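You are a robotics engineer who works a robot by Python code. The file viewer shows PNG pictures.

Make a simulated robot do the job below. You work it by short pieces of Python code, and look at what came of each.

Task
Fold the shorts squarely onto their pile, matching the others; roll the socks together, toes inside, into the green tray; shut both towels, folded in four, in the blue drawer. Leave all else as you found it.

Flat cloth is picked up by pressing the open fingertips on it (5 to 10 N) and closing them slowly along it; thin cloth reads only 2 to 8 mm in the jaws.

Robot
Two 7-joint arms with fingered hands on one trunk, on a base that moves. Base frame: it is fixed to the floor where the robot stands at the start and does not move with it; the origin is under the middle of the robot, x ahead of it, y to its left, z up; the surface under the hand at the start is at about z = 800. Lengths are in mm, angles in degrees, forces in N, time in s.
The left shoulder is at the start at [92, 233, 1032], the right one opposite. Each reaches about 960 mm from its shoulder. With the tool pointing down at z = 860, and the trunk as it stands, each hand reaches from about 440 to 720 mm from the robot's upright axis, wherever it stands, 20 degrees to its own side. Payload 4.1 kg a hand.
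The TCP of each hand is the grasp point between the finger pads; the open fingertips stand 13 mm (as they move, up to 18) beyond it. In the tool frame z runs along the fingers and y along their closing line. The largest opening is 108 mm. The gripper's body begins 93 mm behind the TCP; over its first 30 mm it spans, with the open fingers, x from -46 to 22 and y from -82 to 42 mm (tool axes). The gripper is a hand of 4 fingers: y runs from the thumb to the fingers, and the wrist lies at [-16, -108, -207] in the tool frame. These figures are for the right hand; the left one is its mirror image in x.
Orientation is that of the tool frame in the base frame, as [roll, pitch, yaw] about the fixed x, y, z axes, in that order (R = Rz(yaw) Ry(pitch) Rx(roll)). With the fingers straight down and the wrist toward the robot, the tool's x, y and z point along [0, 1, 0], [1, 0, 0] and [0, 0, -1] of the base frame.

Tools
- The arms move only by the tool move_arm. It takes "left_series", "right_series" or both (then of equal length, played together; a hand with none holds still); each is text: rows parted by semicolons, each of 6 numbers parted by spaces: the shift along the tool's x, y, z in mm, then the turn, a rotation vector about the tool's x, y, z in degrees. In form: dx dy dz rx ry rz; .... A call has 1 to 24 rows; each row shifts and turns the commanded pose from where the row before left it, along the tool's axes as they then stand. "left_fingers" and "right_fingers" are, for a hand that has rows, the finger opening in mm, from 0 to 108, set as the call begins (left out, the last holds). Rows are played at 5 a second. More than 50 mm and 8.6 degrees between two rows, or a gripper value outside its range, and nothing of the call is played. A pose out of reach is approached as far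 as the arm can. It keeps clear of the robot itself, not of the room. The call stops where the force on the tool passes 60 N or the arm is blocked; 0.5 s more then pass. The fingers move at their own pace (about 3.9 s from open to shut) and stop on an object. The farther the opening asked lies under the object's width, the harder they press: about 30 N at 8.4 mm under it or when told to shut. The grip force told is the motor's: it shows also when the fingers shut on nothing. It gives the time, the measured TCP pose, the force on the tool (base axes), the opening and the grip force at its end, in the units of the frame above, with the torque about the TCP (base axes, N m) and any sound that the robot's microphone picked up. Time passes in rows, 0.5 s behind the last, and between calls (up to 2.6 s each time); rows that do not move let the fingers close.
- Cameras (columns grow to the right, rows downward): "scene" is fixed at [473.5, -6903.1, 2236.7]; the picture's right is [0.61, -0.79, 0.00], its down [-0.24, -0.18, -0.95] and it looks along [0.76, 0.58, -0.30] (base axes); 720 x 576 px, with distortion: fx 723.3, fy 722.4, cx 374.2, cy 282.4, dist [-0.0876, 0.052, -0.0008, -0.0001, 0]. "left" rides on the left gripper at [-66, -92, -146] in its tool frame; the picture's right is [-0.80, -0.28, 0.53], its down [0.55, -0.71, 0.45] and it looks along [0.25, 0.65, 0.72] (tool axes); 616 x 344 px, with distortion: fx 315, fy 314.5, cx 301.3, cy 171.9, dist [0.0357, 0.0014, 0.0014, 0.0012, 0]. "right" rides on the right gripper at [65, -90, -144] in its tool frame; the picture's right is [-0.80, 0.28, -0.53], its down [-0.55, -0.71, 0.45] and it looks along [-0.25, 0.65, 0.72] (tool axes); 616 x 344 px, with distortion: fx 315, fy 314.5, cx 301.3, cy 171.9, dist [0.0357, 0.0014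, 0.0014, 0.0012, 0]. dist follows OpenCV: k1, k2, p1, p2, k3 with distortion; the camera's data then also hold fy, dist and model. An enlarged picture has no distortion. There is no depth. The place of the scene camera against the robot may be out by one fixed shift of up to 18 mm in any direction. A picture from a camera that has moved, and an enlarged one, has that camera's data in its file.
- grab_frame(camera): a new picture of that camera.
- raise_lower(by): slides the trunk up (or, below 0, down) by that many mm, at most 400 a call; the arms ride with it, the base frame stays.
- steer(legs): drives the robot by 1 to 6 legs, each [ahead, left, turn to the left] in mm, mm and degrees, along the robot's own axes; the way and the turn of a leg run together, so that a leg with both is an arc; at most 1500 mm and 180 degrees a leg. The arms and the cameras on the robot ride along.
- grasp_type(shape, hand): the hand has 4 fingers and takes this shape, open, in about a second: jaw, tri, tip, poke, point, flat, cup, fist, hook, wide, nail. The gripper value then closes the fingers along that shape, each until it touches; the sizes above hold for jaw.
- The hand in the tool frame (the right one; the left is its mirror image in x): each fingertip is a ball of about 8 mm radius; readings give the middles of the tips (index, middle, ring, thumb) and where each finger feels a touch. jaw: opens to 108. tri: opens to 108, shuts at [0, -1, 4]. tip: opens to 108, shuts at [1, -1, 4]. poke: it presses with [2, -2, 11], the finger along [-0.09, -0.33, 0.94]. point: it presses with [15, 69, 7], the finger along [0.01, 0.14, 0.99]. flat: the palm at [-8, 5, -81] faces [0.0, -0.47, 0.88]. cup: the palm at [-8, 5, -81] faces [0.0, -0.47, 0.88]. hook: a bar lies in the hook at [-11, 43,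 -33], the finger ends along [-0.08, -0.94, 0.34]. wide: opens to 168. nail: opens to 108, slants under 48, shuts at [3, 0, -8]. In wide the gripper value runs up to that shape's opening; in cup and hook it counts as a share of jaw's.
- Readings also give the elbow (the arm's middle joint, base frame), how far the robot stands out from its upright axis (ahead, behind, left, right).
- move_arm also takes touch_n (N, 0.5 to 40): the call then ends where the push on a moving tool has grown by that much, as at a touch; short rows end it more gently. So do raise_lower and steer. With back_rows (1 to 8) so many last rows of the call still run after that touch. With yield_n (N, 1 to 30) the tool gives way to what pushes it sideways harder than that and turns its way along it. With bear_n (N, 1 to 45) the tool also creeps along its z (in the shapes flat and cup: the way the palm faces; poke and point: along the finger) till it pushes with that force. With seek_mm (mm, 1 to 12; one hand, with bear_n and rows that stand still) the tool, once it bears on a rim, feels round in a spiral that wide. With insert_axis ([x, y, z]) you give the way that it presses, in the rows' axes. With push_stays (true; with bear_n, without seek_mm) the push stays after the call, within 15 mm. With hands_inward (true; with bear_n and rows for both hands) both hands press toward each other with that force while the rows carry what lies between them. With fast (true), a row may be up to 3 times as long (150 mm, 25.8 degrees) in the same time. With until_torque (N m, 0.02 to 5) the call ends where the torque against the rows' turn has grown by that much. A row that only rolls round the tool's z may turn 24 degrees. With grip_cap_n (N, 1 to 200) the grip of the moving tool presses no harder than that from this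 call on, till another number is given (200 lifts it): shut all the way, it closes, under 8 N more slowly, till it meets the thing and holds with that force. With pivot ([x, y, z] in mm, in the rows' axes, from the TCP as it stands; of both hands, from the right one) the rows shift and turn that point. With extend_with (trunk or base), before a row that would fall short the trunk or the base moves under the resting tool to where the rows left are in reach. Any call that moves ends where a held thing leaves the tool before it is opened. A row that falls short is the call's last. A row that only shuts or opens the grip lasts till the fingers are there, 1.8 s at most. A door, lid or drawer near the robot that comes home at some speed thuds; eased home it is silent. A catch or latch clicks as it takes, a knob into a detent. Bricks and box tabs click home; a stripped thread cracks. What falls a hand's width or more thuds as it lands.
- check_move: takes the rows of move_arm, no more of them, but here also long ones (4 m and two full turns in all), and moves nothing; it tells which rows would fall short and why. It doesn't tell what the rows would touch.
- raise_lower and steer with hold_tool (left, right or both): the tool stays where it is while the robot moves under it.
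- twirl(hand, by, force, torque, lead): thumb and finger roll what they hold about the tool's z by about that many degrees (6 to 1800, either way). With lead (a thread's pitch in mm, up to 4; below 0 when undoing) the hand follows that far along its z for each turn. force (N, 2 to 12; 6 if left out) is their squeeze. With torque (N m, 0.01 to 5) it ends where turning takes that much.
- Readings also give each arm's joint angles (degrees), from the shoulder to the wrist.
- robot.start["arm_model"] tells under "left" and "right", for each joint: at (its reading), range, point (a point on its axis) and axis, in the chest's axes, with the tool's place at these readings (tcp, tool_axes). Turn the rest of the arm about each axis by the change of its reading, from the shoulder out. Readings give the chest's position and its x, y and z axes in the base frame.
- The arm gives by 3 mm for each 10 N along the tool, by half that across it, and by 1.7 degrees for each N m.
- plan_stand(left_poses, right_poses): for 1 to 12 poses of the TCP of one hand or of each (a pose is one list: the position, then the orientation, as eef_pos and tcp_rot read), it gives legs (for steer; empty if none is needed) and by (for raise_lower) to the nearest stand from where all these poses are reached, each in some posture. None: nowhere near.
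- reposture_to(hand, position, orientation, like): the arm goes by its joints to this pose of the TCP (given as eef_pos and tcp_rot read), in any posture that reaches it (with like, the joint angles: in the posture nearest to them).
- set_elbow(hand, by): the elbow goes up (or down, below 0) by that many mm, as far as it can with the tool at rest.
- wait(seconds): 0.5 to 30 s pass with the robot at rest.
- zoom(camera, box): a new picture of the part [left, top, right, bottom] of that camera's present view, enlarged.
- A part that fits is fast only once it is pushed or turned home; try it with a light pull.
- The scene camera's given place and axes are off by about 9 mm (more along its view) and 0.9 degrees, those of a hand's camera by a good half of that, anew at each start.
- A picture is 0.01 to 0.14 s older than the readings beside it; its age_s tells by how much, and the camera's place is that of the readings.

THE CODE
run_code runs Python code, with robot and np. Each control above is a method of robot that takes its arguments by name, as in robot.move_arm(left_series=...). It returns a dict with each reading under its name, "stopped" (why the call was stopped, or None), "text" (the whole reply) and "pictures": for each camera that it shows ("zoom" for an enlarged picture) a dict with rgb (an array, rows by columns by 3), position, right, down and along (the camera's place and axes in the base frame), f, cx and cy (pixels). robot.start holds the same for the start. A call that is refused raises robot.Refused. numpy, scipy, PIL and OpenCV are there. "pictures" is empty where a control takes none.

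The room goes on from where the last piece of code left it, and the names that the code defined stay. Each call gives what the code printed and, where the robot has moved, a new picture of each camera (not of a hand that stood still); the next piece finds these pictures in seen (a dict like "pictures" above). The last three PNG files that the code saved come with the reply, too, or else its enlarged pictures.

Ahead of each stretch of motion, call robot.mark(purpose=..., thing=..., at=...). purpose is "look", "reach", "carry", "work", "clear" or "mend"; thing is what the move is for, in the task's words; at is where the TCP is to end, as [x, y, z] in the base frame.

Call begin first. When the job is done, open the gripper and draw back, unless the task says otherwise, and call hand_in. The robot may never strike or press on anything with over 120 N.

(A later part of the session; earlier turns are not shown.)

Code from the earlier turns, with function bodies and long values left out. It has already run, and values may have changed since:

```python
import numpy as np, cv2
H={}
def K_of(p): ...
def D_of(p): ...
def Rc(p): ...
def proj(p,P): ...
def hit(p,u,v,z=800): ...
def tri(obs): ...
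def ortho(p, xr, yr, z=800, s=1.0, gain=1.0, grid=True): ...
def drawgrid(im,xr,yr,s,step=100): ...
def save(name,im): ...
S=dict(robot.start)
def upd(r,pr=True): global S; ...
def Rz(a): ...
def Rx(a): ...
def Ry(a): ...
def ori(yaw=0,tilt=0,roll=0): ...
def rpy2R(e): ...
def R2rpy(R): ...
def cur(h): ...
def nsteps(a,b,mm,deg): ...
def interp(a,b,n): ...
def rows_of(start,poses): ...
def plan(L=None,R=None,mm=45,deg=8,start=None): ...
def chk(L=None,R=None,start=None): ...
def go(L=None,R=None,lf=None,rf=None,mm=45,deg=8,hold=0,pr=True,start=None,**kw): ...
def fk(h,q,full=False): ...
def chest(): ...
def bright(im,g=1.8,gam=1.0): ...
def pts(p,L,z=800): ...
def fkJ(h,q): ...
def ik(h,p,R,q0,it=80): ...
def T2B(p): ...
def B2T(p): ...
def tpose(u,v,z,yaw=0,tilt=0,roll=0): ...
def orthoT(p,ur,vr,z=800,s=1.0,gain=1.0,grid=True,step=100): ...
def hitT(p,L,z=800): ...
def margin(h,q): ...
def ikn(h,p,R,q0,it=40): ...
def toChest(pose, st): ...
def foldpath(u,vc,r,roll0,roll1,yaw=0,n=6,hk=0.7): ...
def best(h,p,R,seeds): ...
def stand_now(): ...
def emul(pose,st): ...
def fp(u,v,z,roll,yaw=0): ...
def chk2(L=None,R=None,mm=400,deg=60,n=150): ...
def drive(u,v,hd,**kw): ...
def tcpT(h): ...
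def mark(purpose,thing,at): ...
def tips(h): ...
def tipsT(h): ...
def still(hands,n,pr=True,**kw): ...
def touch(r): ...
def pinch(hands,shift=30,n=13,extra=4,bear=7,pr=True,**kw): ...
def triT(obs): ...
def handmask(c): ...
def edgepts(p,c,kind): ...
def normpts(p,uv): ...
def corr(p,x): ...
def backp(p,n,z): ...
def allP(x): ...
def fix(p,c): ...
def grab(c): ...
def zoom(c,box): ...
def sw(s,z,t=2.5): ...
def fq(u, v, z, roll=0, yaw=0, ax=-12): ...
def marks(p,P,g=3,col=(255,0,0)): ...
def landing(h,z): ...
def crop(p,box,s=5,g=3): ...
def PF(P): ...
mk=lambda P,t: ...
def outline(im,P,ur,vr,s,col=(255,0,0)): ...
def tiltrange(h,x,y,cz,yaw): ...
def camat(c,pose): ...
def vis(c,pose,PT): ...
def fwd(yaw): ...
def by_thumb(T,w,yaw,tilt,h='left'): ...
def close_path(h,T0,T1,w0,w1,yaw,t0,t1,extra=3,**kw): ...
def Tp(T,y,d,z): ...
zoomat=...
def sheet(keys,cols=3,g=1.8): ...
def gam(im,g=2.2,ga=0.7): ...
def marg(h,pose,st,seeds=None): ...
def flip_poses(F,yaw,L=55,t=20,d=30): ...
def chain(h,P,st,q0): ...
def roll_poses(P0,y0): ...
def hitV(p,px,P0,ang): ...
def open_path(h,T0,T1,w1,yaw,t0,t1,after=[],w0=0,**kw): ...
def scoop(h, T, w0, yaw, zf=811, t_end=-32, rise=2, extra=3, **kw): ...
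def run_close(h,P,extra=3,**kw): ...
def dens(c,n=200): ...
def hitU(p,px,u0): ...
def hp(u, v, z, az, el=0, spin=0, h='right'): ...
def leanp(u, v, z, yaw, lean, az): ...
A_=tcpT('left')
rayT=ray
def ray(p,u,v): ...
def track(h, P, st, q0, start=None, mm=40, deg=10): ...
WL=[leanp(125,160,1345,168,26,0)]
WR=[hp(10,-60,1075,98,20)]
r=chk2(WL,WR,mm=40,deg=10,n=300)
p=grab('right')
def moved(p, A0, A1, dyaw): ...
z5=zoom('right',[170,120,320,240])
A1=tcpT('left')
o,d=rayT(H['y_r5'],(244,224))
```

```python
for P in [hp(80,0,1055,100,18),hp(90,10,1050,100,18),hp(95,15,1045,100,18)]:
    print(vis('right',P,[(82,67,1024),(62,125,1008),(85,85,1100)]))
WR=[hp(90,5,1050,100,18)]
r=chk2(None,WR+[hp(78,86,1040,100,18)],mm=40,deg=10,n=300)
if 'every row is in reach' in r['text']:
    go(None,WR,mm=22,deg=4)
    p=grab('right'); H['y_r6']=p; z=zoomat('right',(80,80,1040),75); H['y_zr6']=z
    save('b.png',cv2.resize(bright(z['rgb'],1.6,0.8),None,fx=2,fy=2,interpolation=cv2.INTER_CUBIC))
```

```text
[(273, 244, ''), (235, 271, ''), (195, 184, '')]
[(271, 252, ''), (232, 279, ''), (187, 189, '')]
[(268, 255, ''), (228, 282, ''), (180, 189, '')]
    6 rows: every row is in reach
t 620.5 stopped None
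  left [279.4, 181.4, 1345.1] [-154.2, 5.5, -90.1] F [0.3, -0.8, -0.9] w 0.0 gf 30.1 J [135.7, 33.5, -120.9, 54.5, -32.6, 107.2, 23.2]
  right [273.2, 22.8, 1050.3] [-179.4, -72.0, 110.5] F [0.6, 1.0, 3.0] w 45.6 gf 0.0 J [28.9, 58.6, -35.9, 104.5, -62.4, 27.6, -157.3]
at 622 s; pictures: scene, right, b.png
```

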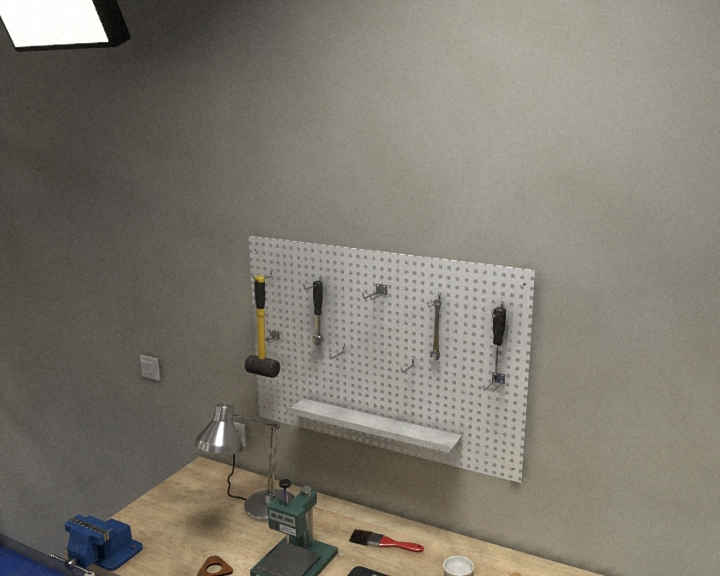

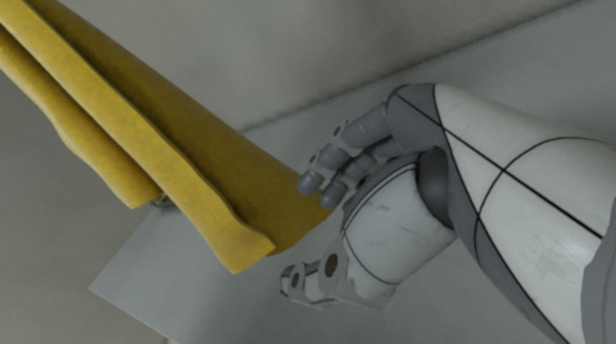

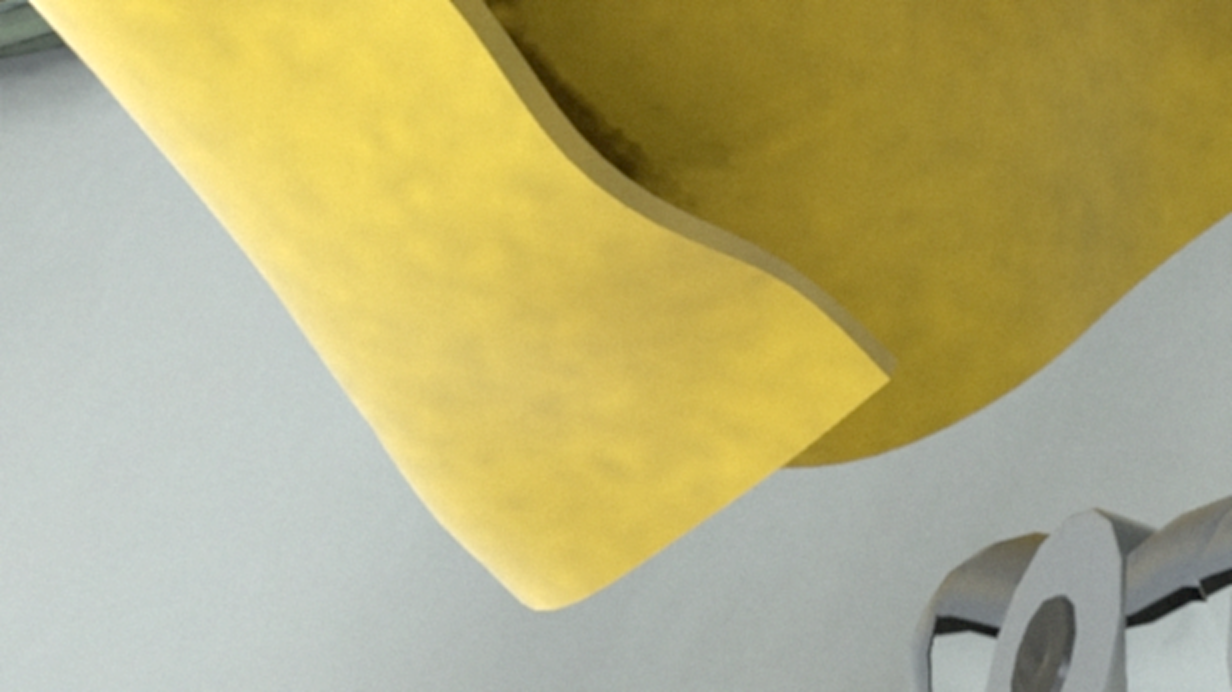

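```python
a=H['y_zr5']; b=H['y_zr6']
for nm,pa,pb in [('D',(805,473),(890,378)),('bottom fold',(612,603),(540,610)),('edge kink',(655,357),(585,172)),('edge 2',(750,418),(770,275))]:
    print(nm,end=' '); triT([(a,pa[0]/2,pa[1]/2),(b,pb[0]/2,pb[1]/2)])
print(tipsT('right'))
```

```text
D [105.1 104.7 993.3] [array([-0.4, -0.2]), array([0.8, 0.3])]
bottom fold [ 70.8 144.6 995.2] [array([0.3, 0.1]), array([-0.5, -0.1])]
edge kink [ 103.   111.3 1036.6] [array([-1.8, -1.1]), array([3.4, 2.1])]
edge 2 [ 106.5  107.6 1011.6] [array([-2.1, -1. ]), array([4. , 1.9])]
[[ 120.1   18.6 1057. ]
 [ 120.8   11.7 1039.6]
 [ 124.9    4.5 1023.4]
 [  57.7    2.4 1045.9]]
at 622 s; pictures: none, as the robot has not moved
```

```python
WR=[hp(102,55,1030,106,15),hp(98,96,1019,108,15)]
r=chk2(None,WR+[hp(92,120,1014,108,15)],mm=40,deg=10,n=300)
if 'every row is in reach' in r['text']:
    go(None,WR,rf=42,mm=[22,14],deg=4)
    z=zoomat('right',(100,105,1005),70); H['y_zr7']=z
    im=marks(z,[T2B(q) for q in [(105,105,993),(71,145,995),(103,111,1037)]],1.6)
    save('b.png',cv2.resize(im,None,fx=2,fy=2,interpolation=cv2.INTER_CUBIC)); print(tipsT('right'))
```

```text
5 rows: every row is in reach
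t 623.5 stopped None
  left [279.1, 181.4, 1345.3] [-154.2, 5.5, -90.1] F [0.0, -1.6, -0.6] w 0.0 gf 30.0 J [135.7, 33.5, -120.9, 54.4, -32.6, 107.2, 23.3]
  right [263.4, 112.6, 1018.2] [-180.0, -74.9, 119.2] F [1.4, 0.4, 4.4] w 40.9 gf 0.0 J [33.8, 44.4, -40.8, 95.8, -63.5, 31.6, -163.0]
[[ 121.9  111.3 1026. ]
 [ 124.1  105.9 1007.1]
 [ 127.4   99.6  991. ]
 [  69.5   89.6 1015.4]]
at 624 s; pictures: scene, right, b.png
```

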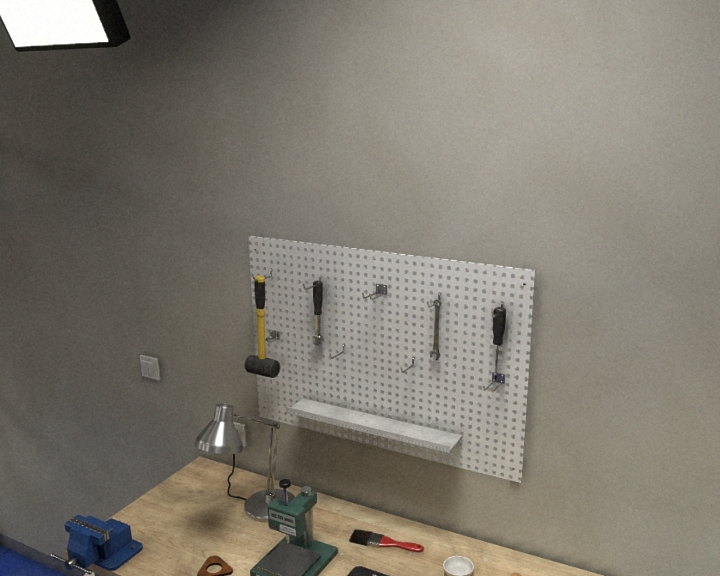

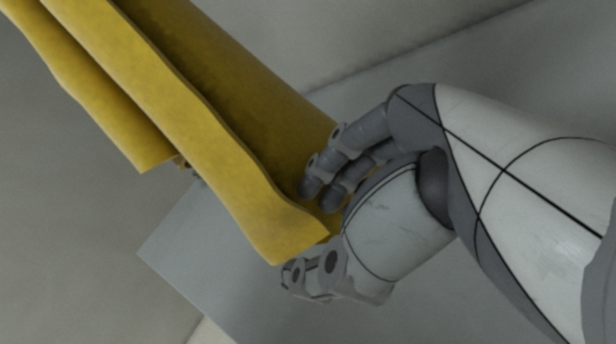

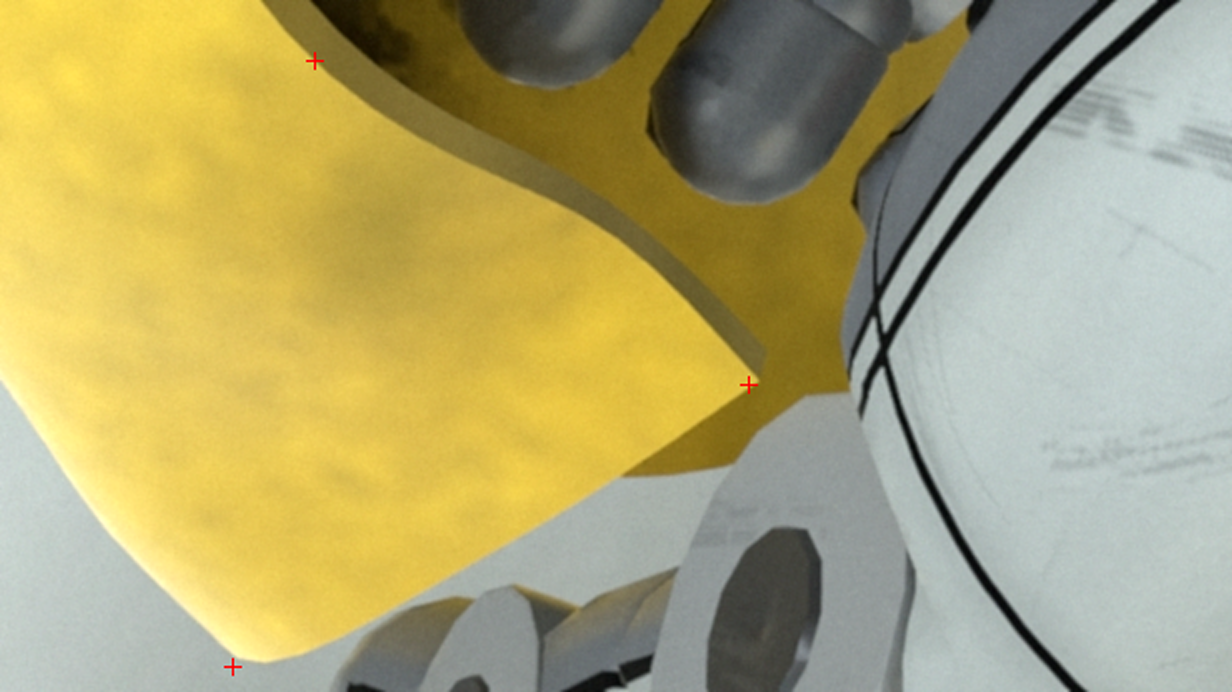

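```python
go(None,[hp(92,119,1015,110,15)],mm=12,pr=False)
r=upd(robot.move_arm(right_series='; '.join(['0 0 0 0 0 0']*9),right_fingers=0))
p=grab('right'); save('b.png',cv2.resize(bright(p['rgb'],1.6,0.8),None,fx=2,fy=2,interpolation=cv2.INTER_CUBIC))
print(tipsT('right'))
```

```text
t 629.4 stopped None
  left [279.0, 181.2, 1345.2] [-154.2, 5.5, -90.1] F [-0.1, -1.7, -1.3] w 0.0 gf 30.1 J [135.7, 33.5, -120.9, 54.5, -32.6, 107.1, 23.3]
  right [254.3, 133.7, 1016.0] [-179.6, -75.1, 120.5] F [0.1, 1.6, 4.4] w 0.0 gf 30.4 J [35.5, 42.6, -43.2, 95.1, -63.5, 31.0, -163.2]
[[  93.   126.  1023.4]
 [  97.2  122.9 1008.3]
 [  95.7  111.9  988.9]
 [  84.   119.2 1015.3]]
at 630 s; pictures: scene, right, b.png
```

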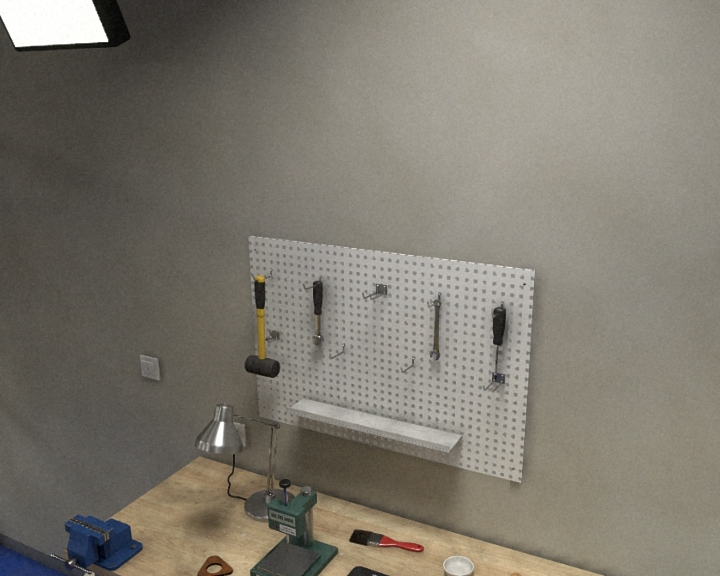

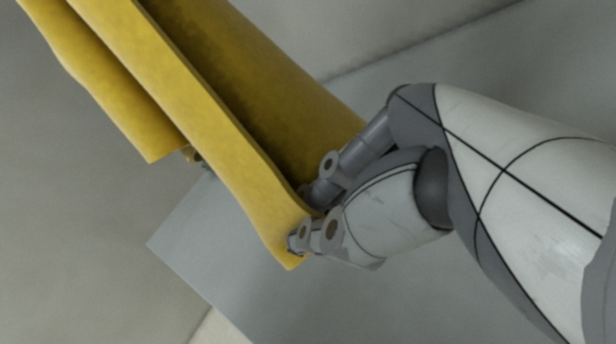

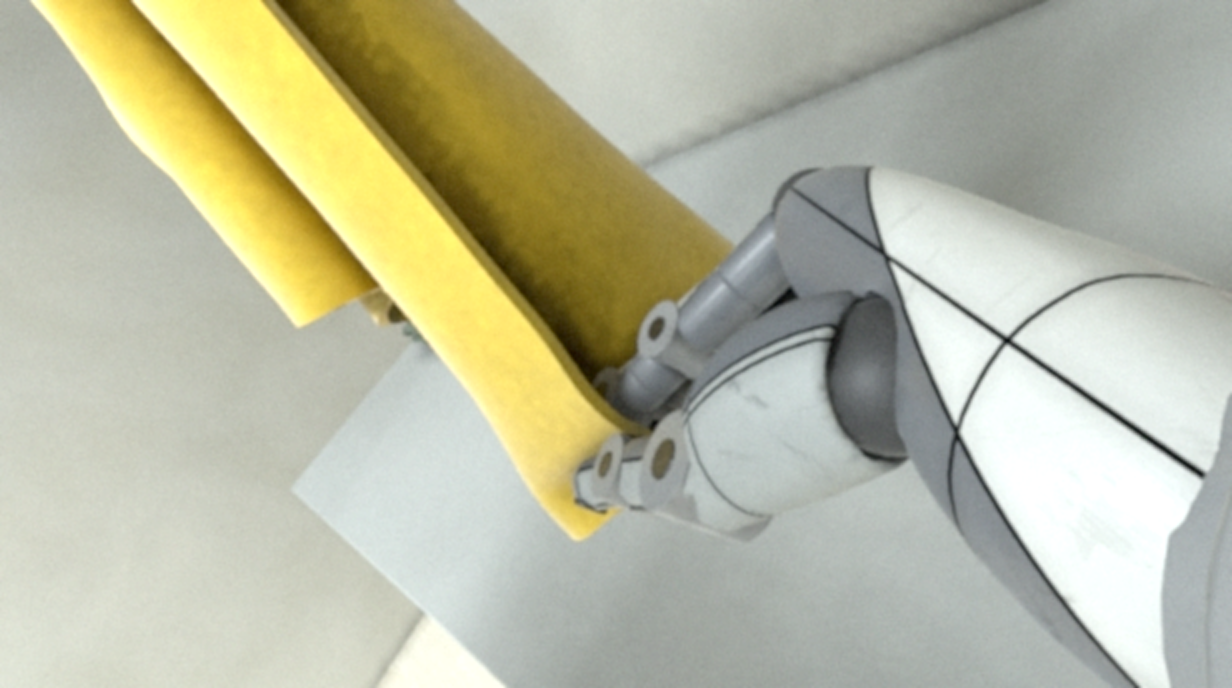

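```python
WL=[];WR=[]
for k,ang in enumerate((62,32,0)):
    f=(k+1)/3; mid=np.array([108,140,1180])*(1-f)+np.array([90,125,1185])*f
    dvec=np.array([0.10*(1-f),np.cos(np.radians(ang)),np.sin(np.radians(ang))]); dvec=dvec/np.linalg.norm(dvec)*165
    a_=mid+dvec; b_=mid-dvec
    WL.append(leanp(*a_,168-48*f,26+6*f,-60*f)); WR.append(hp(*b_,110-22*f,15+50*f))
print(track('left',WL,stand_now(),np.array(S['left_joint angles']))); print(track('right',WR,stand_now(),np.array(S['right_joint angles'])))
r=chk2(WL,WR,mm=50,deg=12,n=300)
if 'every row is in reach' in r['text']:
    mark('work','yellow towel',WR[-1][0])
    go(WL,WR,mm=20,deg=5,hold=2)
    p=grab('right'); H['y_r8']=p; save('b.png',cv2.resize(bright(p['rgb'],1.6,0.8),None,fx=2,fy=2,interpolation=cv2.INTER_CUBIC))
    p=grab('left'); H['y_l8']=p; save('a.png',cv2.resize(bright(p['rgb'],2.0,0.8),None,fx=2,fy=2,interpolation=cv2.INTER_CUBIC))
```

```text
([11, 17, 25], [121, 63, -110, 94, -58, 85, -17])
([21, 32, 30], [76, 76, -50, 113, -97, 67, -111])
    6 rows: every row is in reach
t 634.1 stopped None
  left [218.0, 300.9, 1185.0] [-148.0, -0.3, -138.9] F [2.8, 1.9, -1.2] w 0.0 gf 30.3 J [125.2, 63.6, -115.5, 95.3, -55.3, 82.2, -17.6]
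  right [281.5, -22.1, 1184.6] [179.9, -24.8, 99.2] F [0.7, 0.3, 1.7] w 0.0 gf 29.4 J [79.5, 76.9, -53.5, 114.0, -96.2, 65.2, -109.4]
at 635 s; pictures: scene, right, left, b.png, a.png
```

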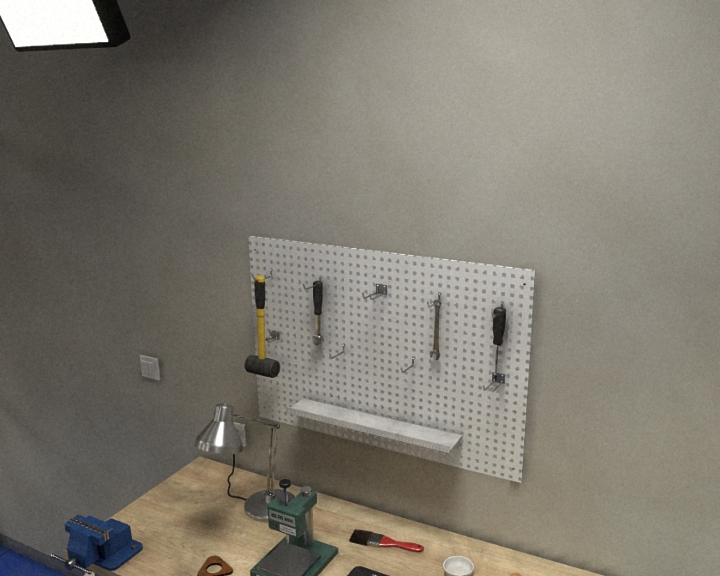

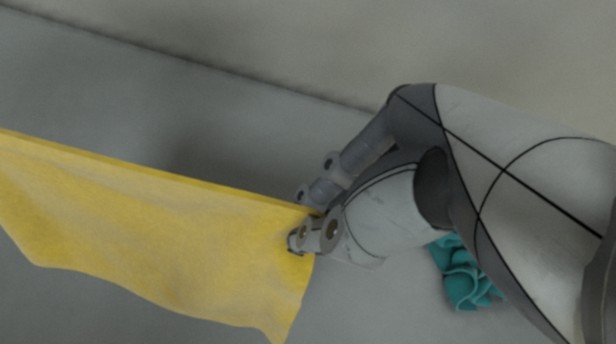

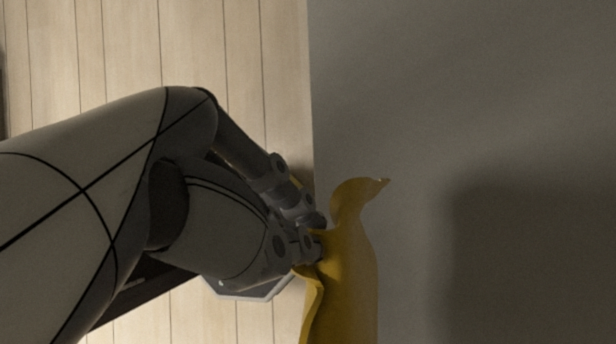

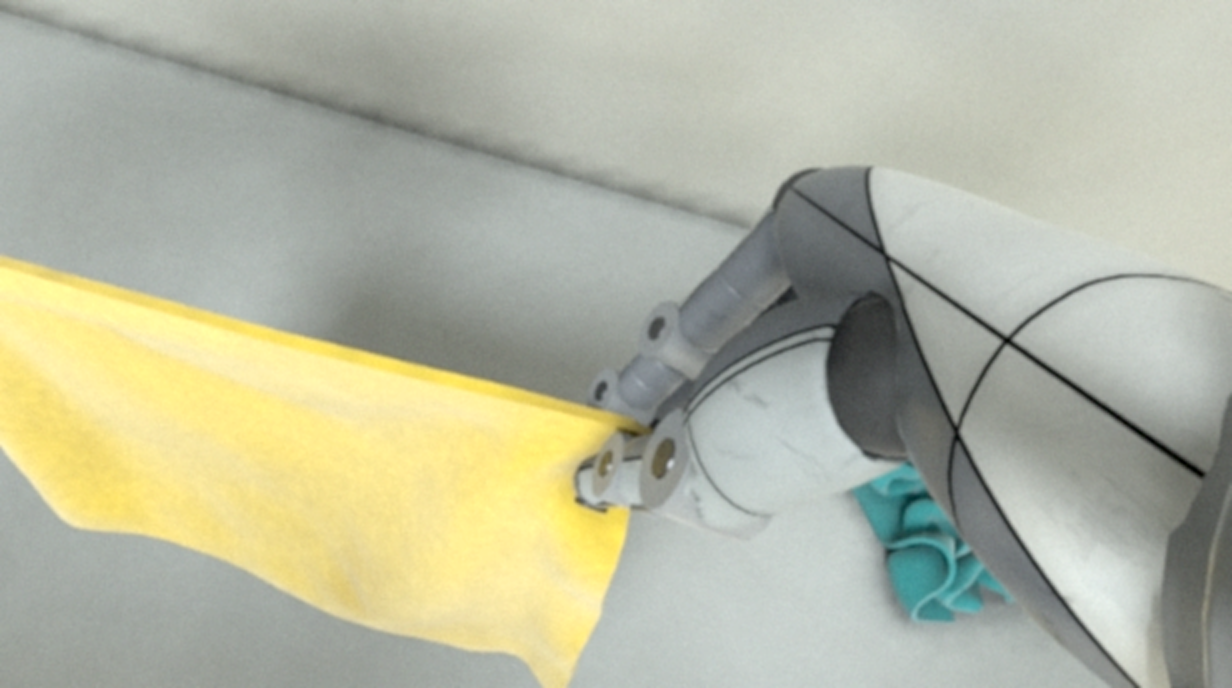

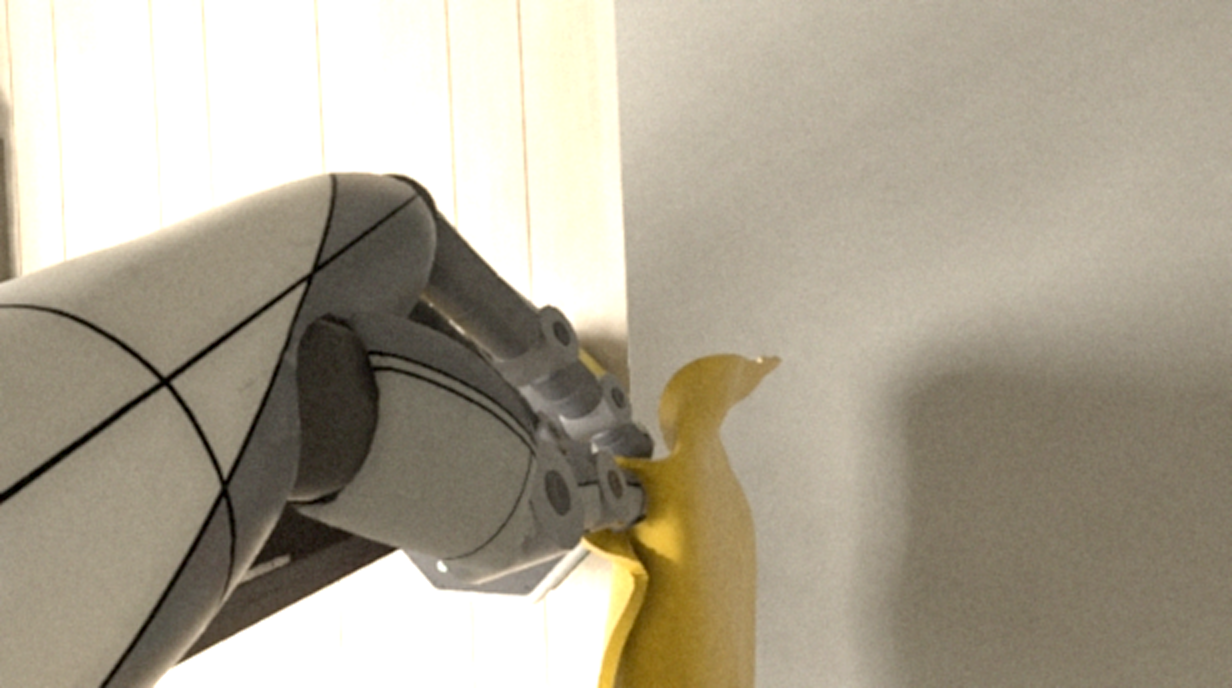

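```python
p=grab('right'); H['y_r9']=p; q=grab('left'); H['y_l9']=q
print(tcpT('left'),tcpT('right'))
print(hitU(p,[(0,128),(150,166),(300,205),(0,222),(36,262),(80,268),(130,290),(180,314),(260,330),(272,343),(302,300),(313,255)],90))
z=zoom('left',[260,150,460,344]); H['y_zl9']=z
z2=zoom('right',[0,120,330,344]); H['y_zr9']=z2
save('a.png',cv2.resize(bright(z['rgb'],2.6,0.8),None,fx=2,fy=2,interpolation=cv2.INTER_CUBIC))
save('b.png',cv2.resize(bright(z2['rgb'],1.3,1.0),None,fx=2,fy=2,interpolation=cv2.INTER_CUBIC))
for px in [(389,180),(331,205),(377,280),(292,180),(322,287)]:
    o,d=rayT(q,px); print(px,[(o+d*(zz-o[2])/d[2]).round(0).tolist() for zz in (1180,1100,1000,900,860)])
```

```text
[  88.8  289.3 1185. ] [  89.5  -39.9 1184.6]
[[  90.  164. 1186.]
 [  90.   63. 1193.]
 [  90.  -32. 1199.]
 [  90.  271. 1012.]
 [  90.  291.  899.]
 [  90.  215.  933.]
 [  90.  157.  903.]
 [  90.   94.  862.]
 [  90.  -21.  912.]
 [  90.  -40.  868.]
 [  90.  -55. 1055.]
 [  90.  -49. 1145.]]
(389, 180) [[140.0, 319.0, 1180.0], [136.0, 317.0, 1100.0], [132.0, 315.0, 1000.0], [128.0, 313.0, 900.0], [127.0, 312.0, 860.0]]
(331, 205) [[107.0, 306.0, 1180.0], [89.0, 299.0, 1100.0], [66.0, 289.0, 1000.0], [44.0, 280.0, 900.0], [35.0, 276.0, 860.0]]
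(377, 280) [[130.0, 265.0, 1180.0], [123.0, 238.0, 1100.0], [113.0, 206.0, 1000.0], [103.0, 173.0, 900.0], [100.0, 160.0, 860.0]]
(292, 180) [[84.0, 322.0, 1180.0], [56.0, 321.0, 1100.0], [20.0, 320.0, 1000.0], [-15.0, 320.0, 900.0], [-29.0, 319.0, 860.0]]
(322, 287) [[99.0, 259.0, 1180.0], [77.0, 230.0, 1100.0], [50.0, 194.0, 1000.0], [23.0, 159.0, 900.0], [12.0, 144.0, 860.0]]
at 635 s; pictures: a.png, b.png
```

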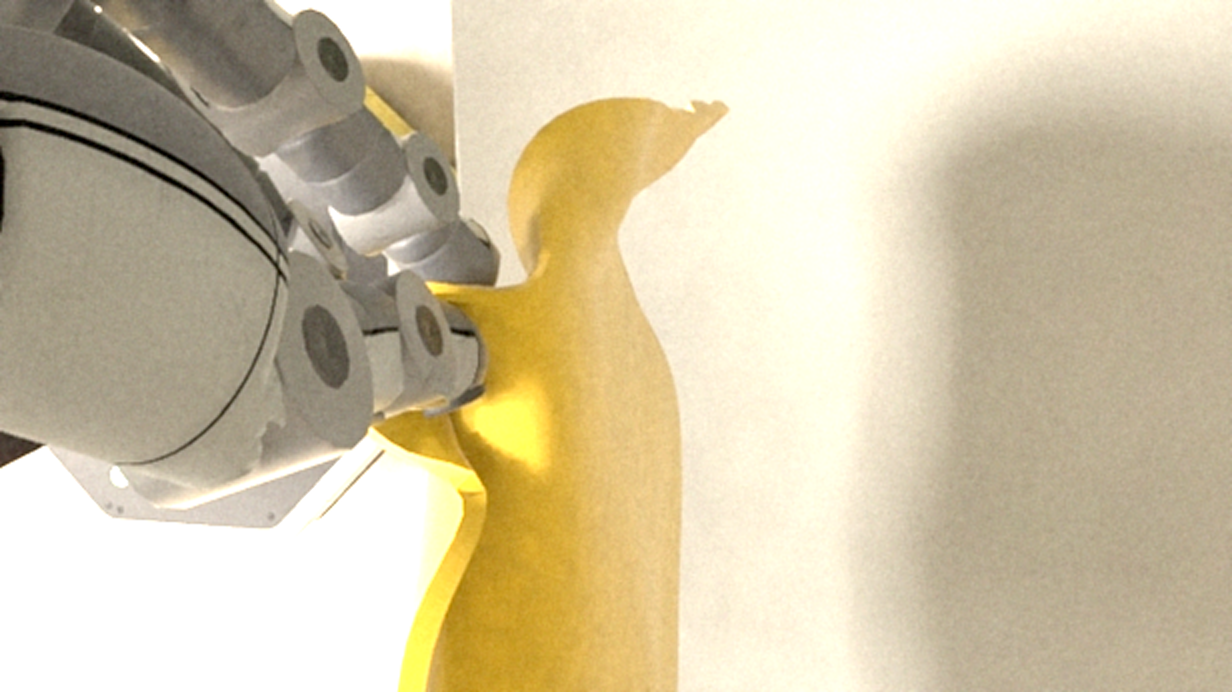

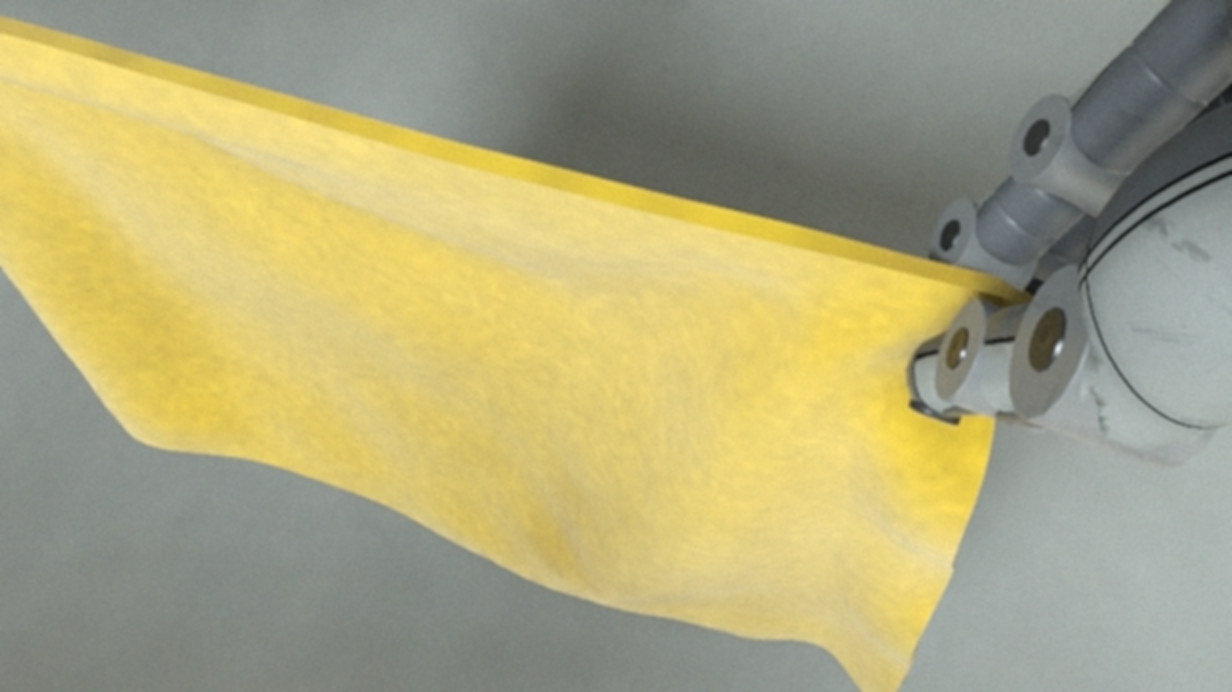

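```python
WL=[leanp(55,293,1115,172,30,-70)]; WR=[hp(55,-44,1115,90,68)]
r=chk2(WL+[leanp(150,293,1000,172,25,-70),leanp(255,293,895,165,25,-60)],WR+[hp(150,-44,1000,90,75),hp(255,-44,895,90,82)],mm=60,deg=15,n=300)
if 'every row is in reach' in r['text']:
    mark('work','yellow towel',WR[-1][0])
    go(WL,WR,mm=15,deg=6,hold=2)
    p=grab('right'); H['y_r10']=p; save('b.png',cv2.resize(bright(p['rgb'],1.4,0.9),None,fx=2,fy=2,interpolation=cv2.INTER_CUBIC))
    p=grab('left'); H['y_l10']=p; save('a.png',cv2.resize(bright(p['rgb'],2.0,0.8),None,fx=2,fy=2,interpolation=cv2.INTER_CUBIC))
```

```text
10 rows: every row is in reach
t 637.9 stopped None
  left [184.0, 298.6, 1114.9] [-164.8, -25.9, -90.6] F [1.7, -0.8, -0.2] w 0.0 gf 29.8 J [112.9, 65.3, -120.2, 93.1, -29.2, 80.3, 8.5]
  right [248.0, -31.7, 1114.5] [179.6, -22.2, 101.0] F [1.5, 2.6, 2.0] w 0.0 gf 29.4 J [74.4, 78.9, -56.6, 123.4, -104.2, 61.3, -104.2]
at 640 s; pictures: scene, right, left, b.png, a.png
```

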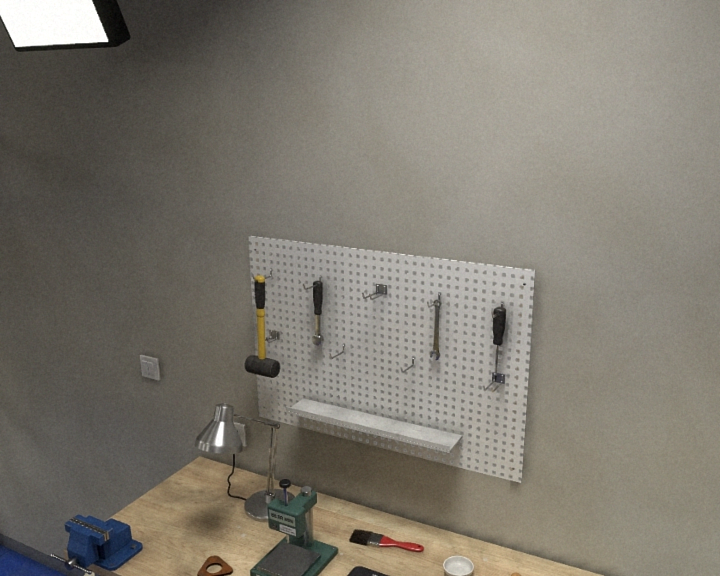

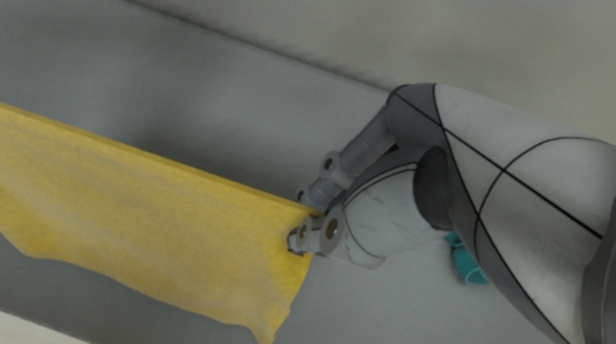

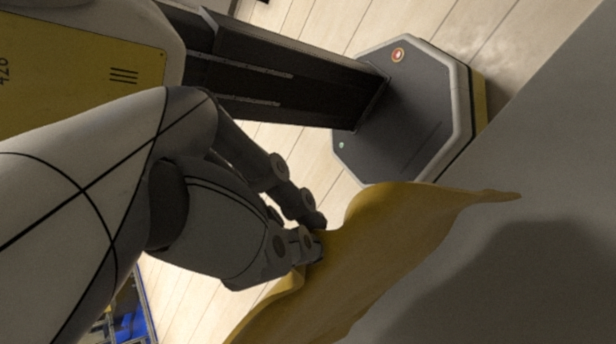

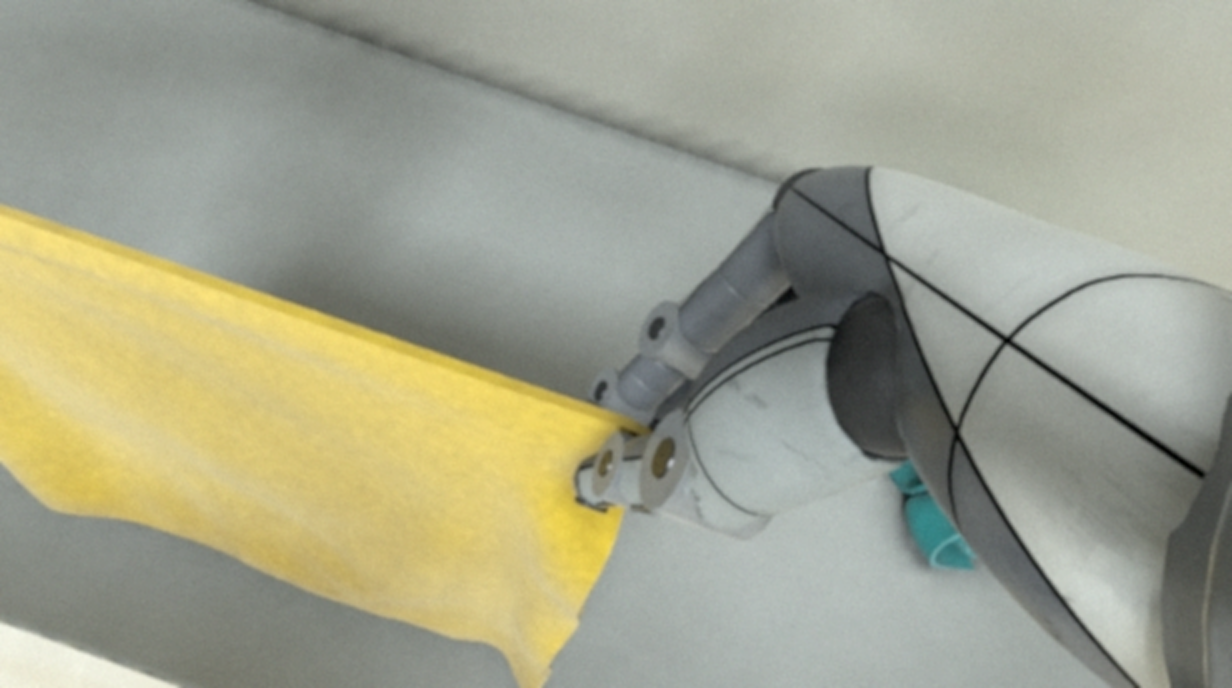

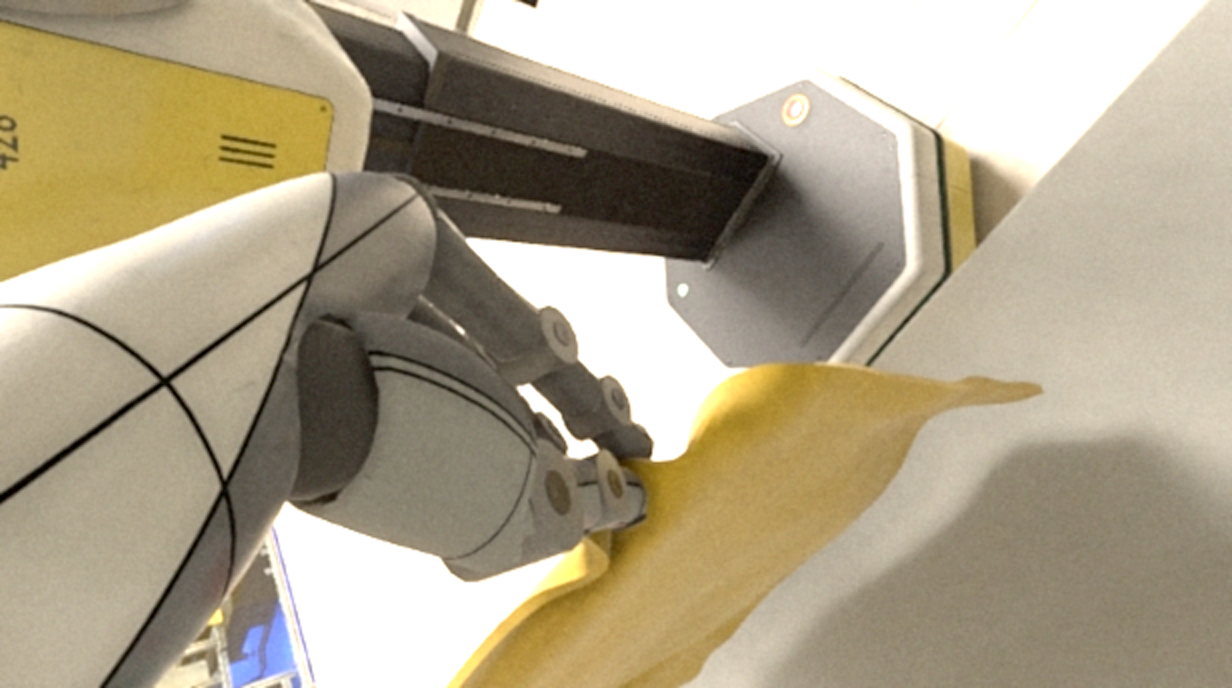

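```python
q=grab('left'); p=grab('right')
print('camL',B2T(q['position']).round(0))
for zz in (815,830,845):
    print(zz,'L',hitT(q,[(521,195),(490,203),(462,211),(445,240),(400,280),(352,330),(345,343)],zz)[:,:2].tolist())
    print(zz,'R',hitT(p,[(27,255),(70,261),(130,285),(200,314),(250,326),(260,343)],zz)[:,:2].tolist())
z=zoom('left',[320,150,560,300]); save('a.png',cv2.resize(bright(z['rgb'],2.6,0.8),None,fx=2,fy=2,interpolation=cv2.INTER_CUBIC))
```

```text
camL [ 131.  413. 1235.]
815 L [[76.6, 318.7], [61.3, 290.2], [46.0, 260.0], [56.4, 215.3], [52.6, 118.3], [54.6, -24.6], [61.2, -56.6]]
815 R [[51.4, 290.3], [61.6, 238.0], [58.6, 148.9], [54.9, 45.9], [62.4, -22.1], [48.0, -42.0]]
830 L [[78.6, 322.1], [63.8, 294.6], [49.1, 265.5], [59.0, 222.3], [55.4, 128.8], [57.3, -9.0], [63.7, -39.8]]
830 R [[48.1, 279.8], [58.0, 229.1], [55.1, 142.9], [51.5, 43.2], [58.8, -22.6], [44.8, -41.9]]
845 L [[80.5, 325.5], [66.3, 298.9], [52.1, 270.9], [61.7, 229.4], [58.2, 139.3], [60.1, 6.7], [66.2, -23.1]]
845 R [[44.8, 269.2], [54.4, 220.2], [51.6, 136.9], [48.1, 40.5], [55.1, -23.0], [41.6, -41.7]]
at 640 s; pictures: a.png
```

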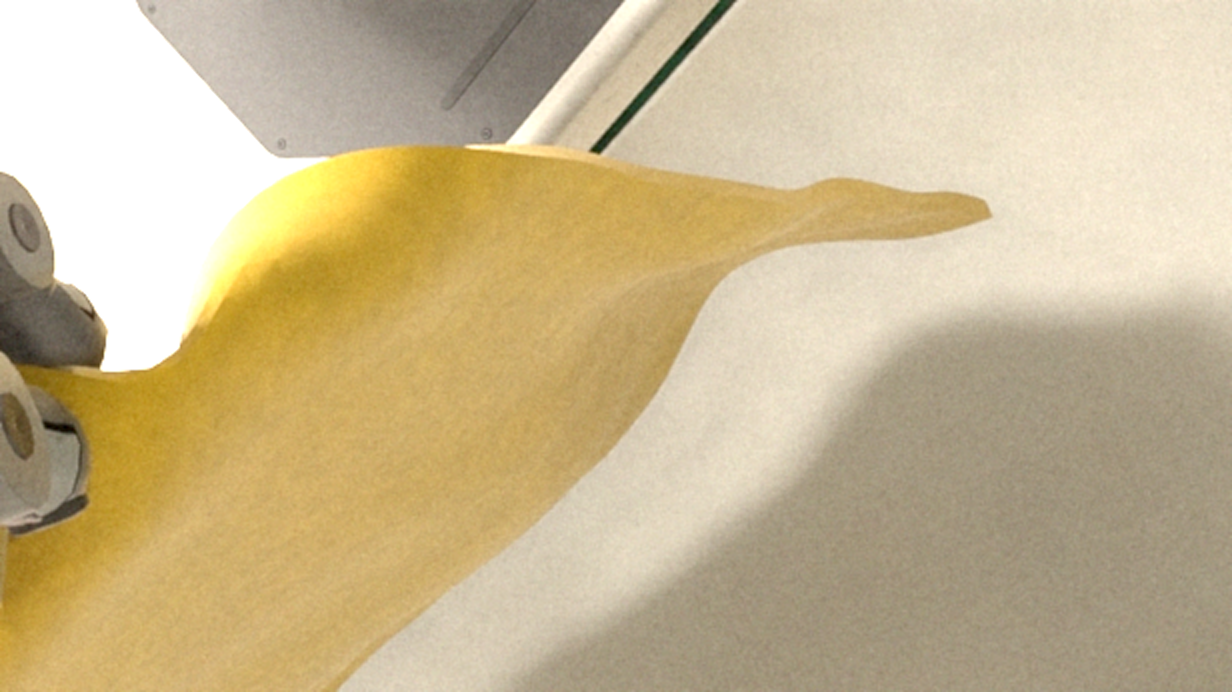

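```python
WL=[leanp(100,293,1078,172,28,-70),leanp(175,293,1003,168,25,-65),leanp(262,293,905,158,25,-60)]
WR=[hp(100,-44,1078,90,72),hp(175,-44,1003,90,77),hp(262,-44,905,90,82)]
r=chk2(WL,WR,mm=60,deg=15,n=300)
if 'every row is in reach' in r['text']:
    mark('work','yellow towel',WR[-1][0])
    go(WL,WR,mm=18,deg=6)
    p=grab('right'); H['y_r11']=p; save('b.png',cv2.resize(bright(p['rgb'],1.4,0.9),None,fx=2,fy=2,interpolation=cv2.INTER_CUBIC))
    q=grab('left'); H['y_l11']=q; save('a.png',orthoT(q,(0,330),(-100,400),z=804,s=2,gain=2.2,step=50))
```

```text
6 rows: every row is in reach
t 643.6 stopped None
  left [390.6, 336.7, 905.0] [-159.7, -15.6, -103.9] F [1.7, -1.3, -2.2] w 0.0 gf 29.8 J [87.0, 27.1, -123.9, 25.1, -32.8, 91.5, -22.7]
  right [452.3, 5.4, 904.0] [-179.8, -7.9, 100.9] F [1.2, 1.9, 0.9] w 0.0 gf 29.7 J [68.9, 50.1, -69.5, 79.2, -120.6, 52.5, -125.4]
at 644 s; pictures: scene, right, left, b.png, a.png
```

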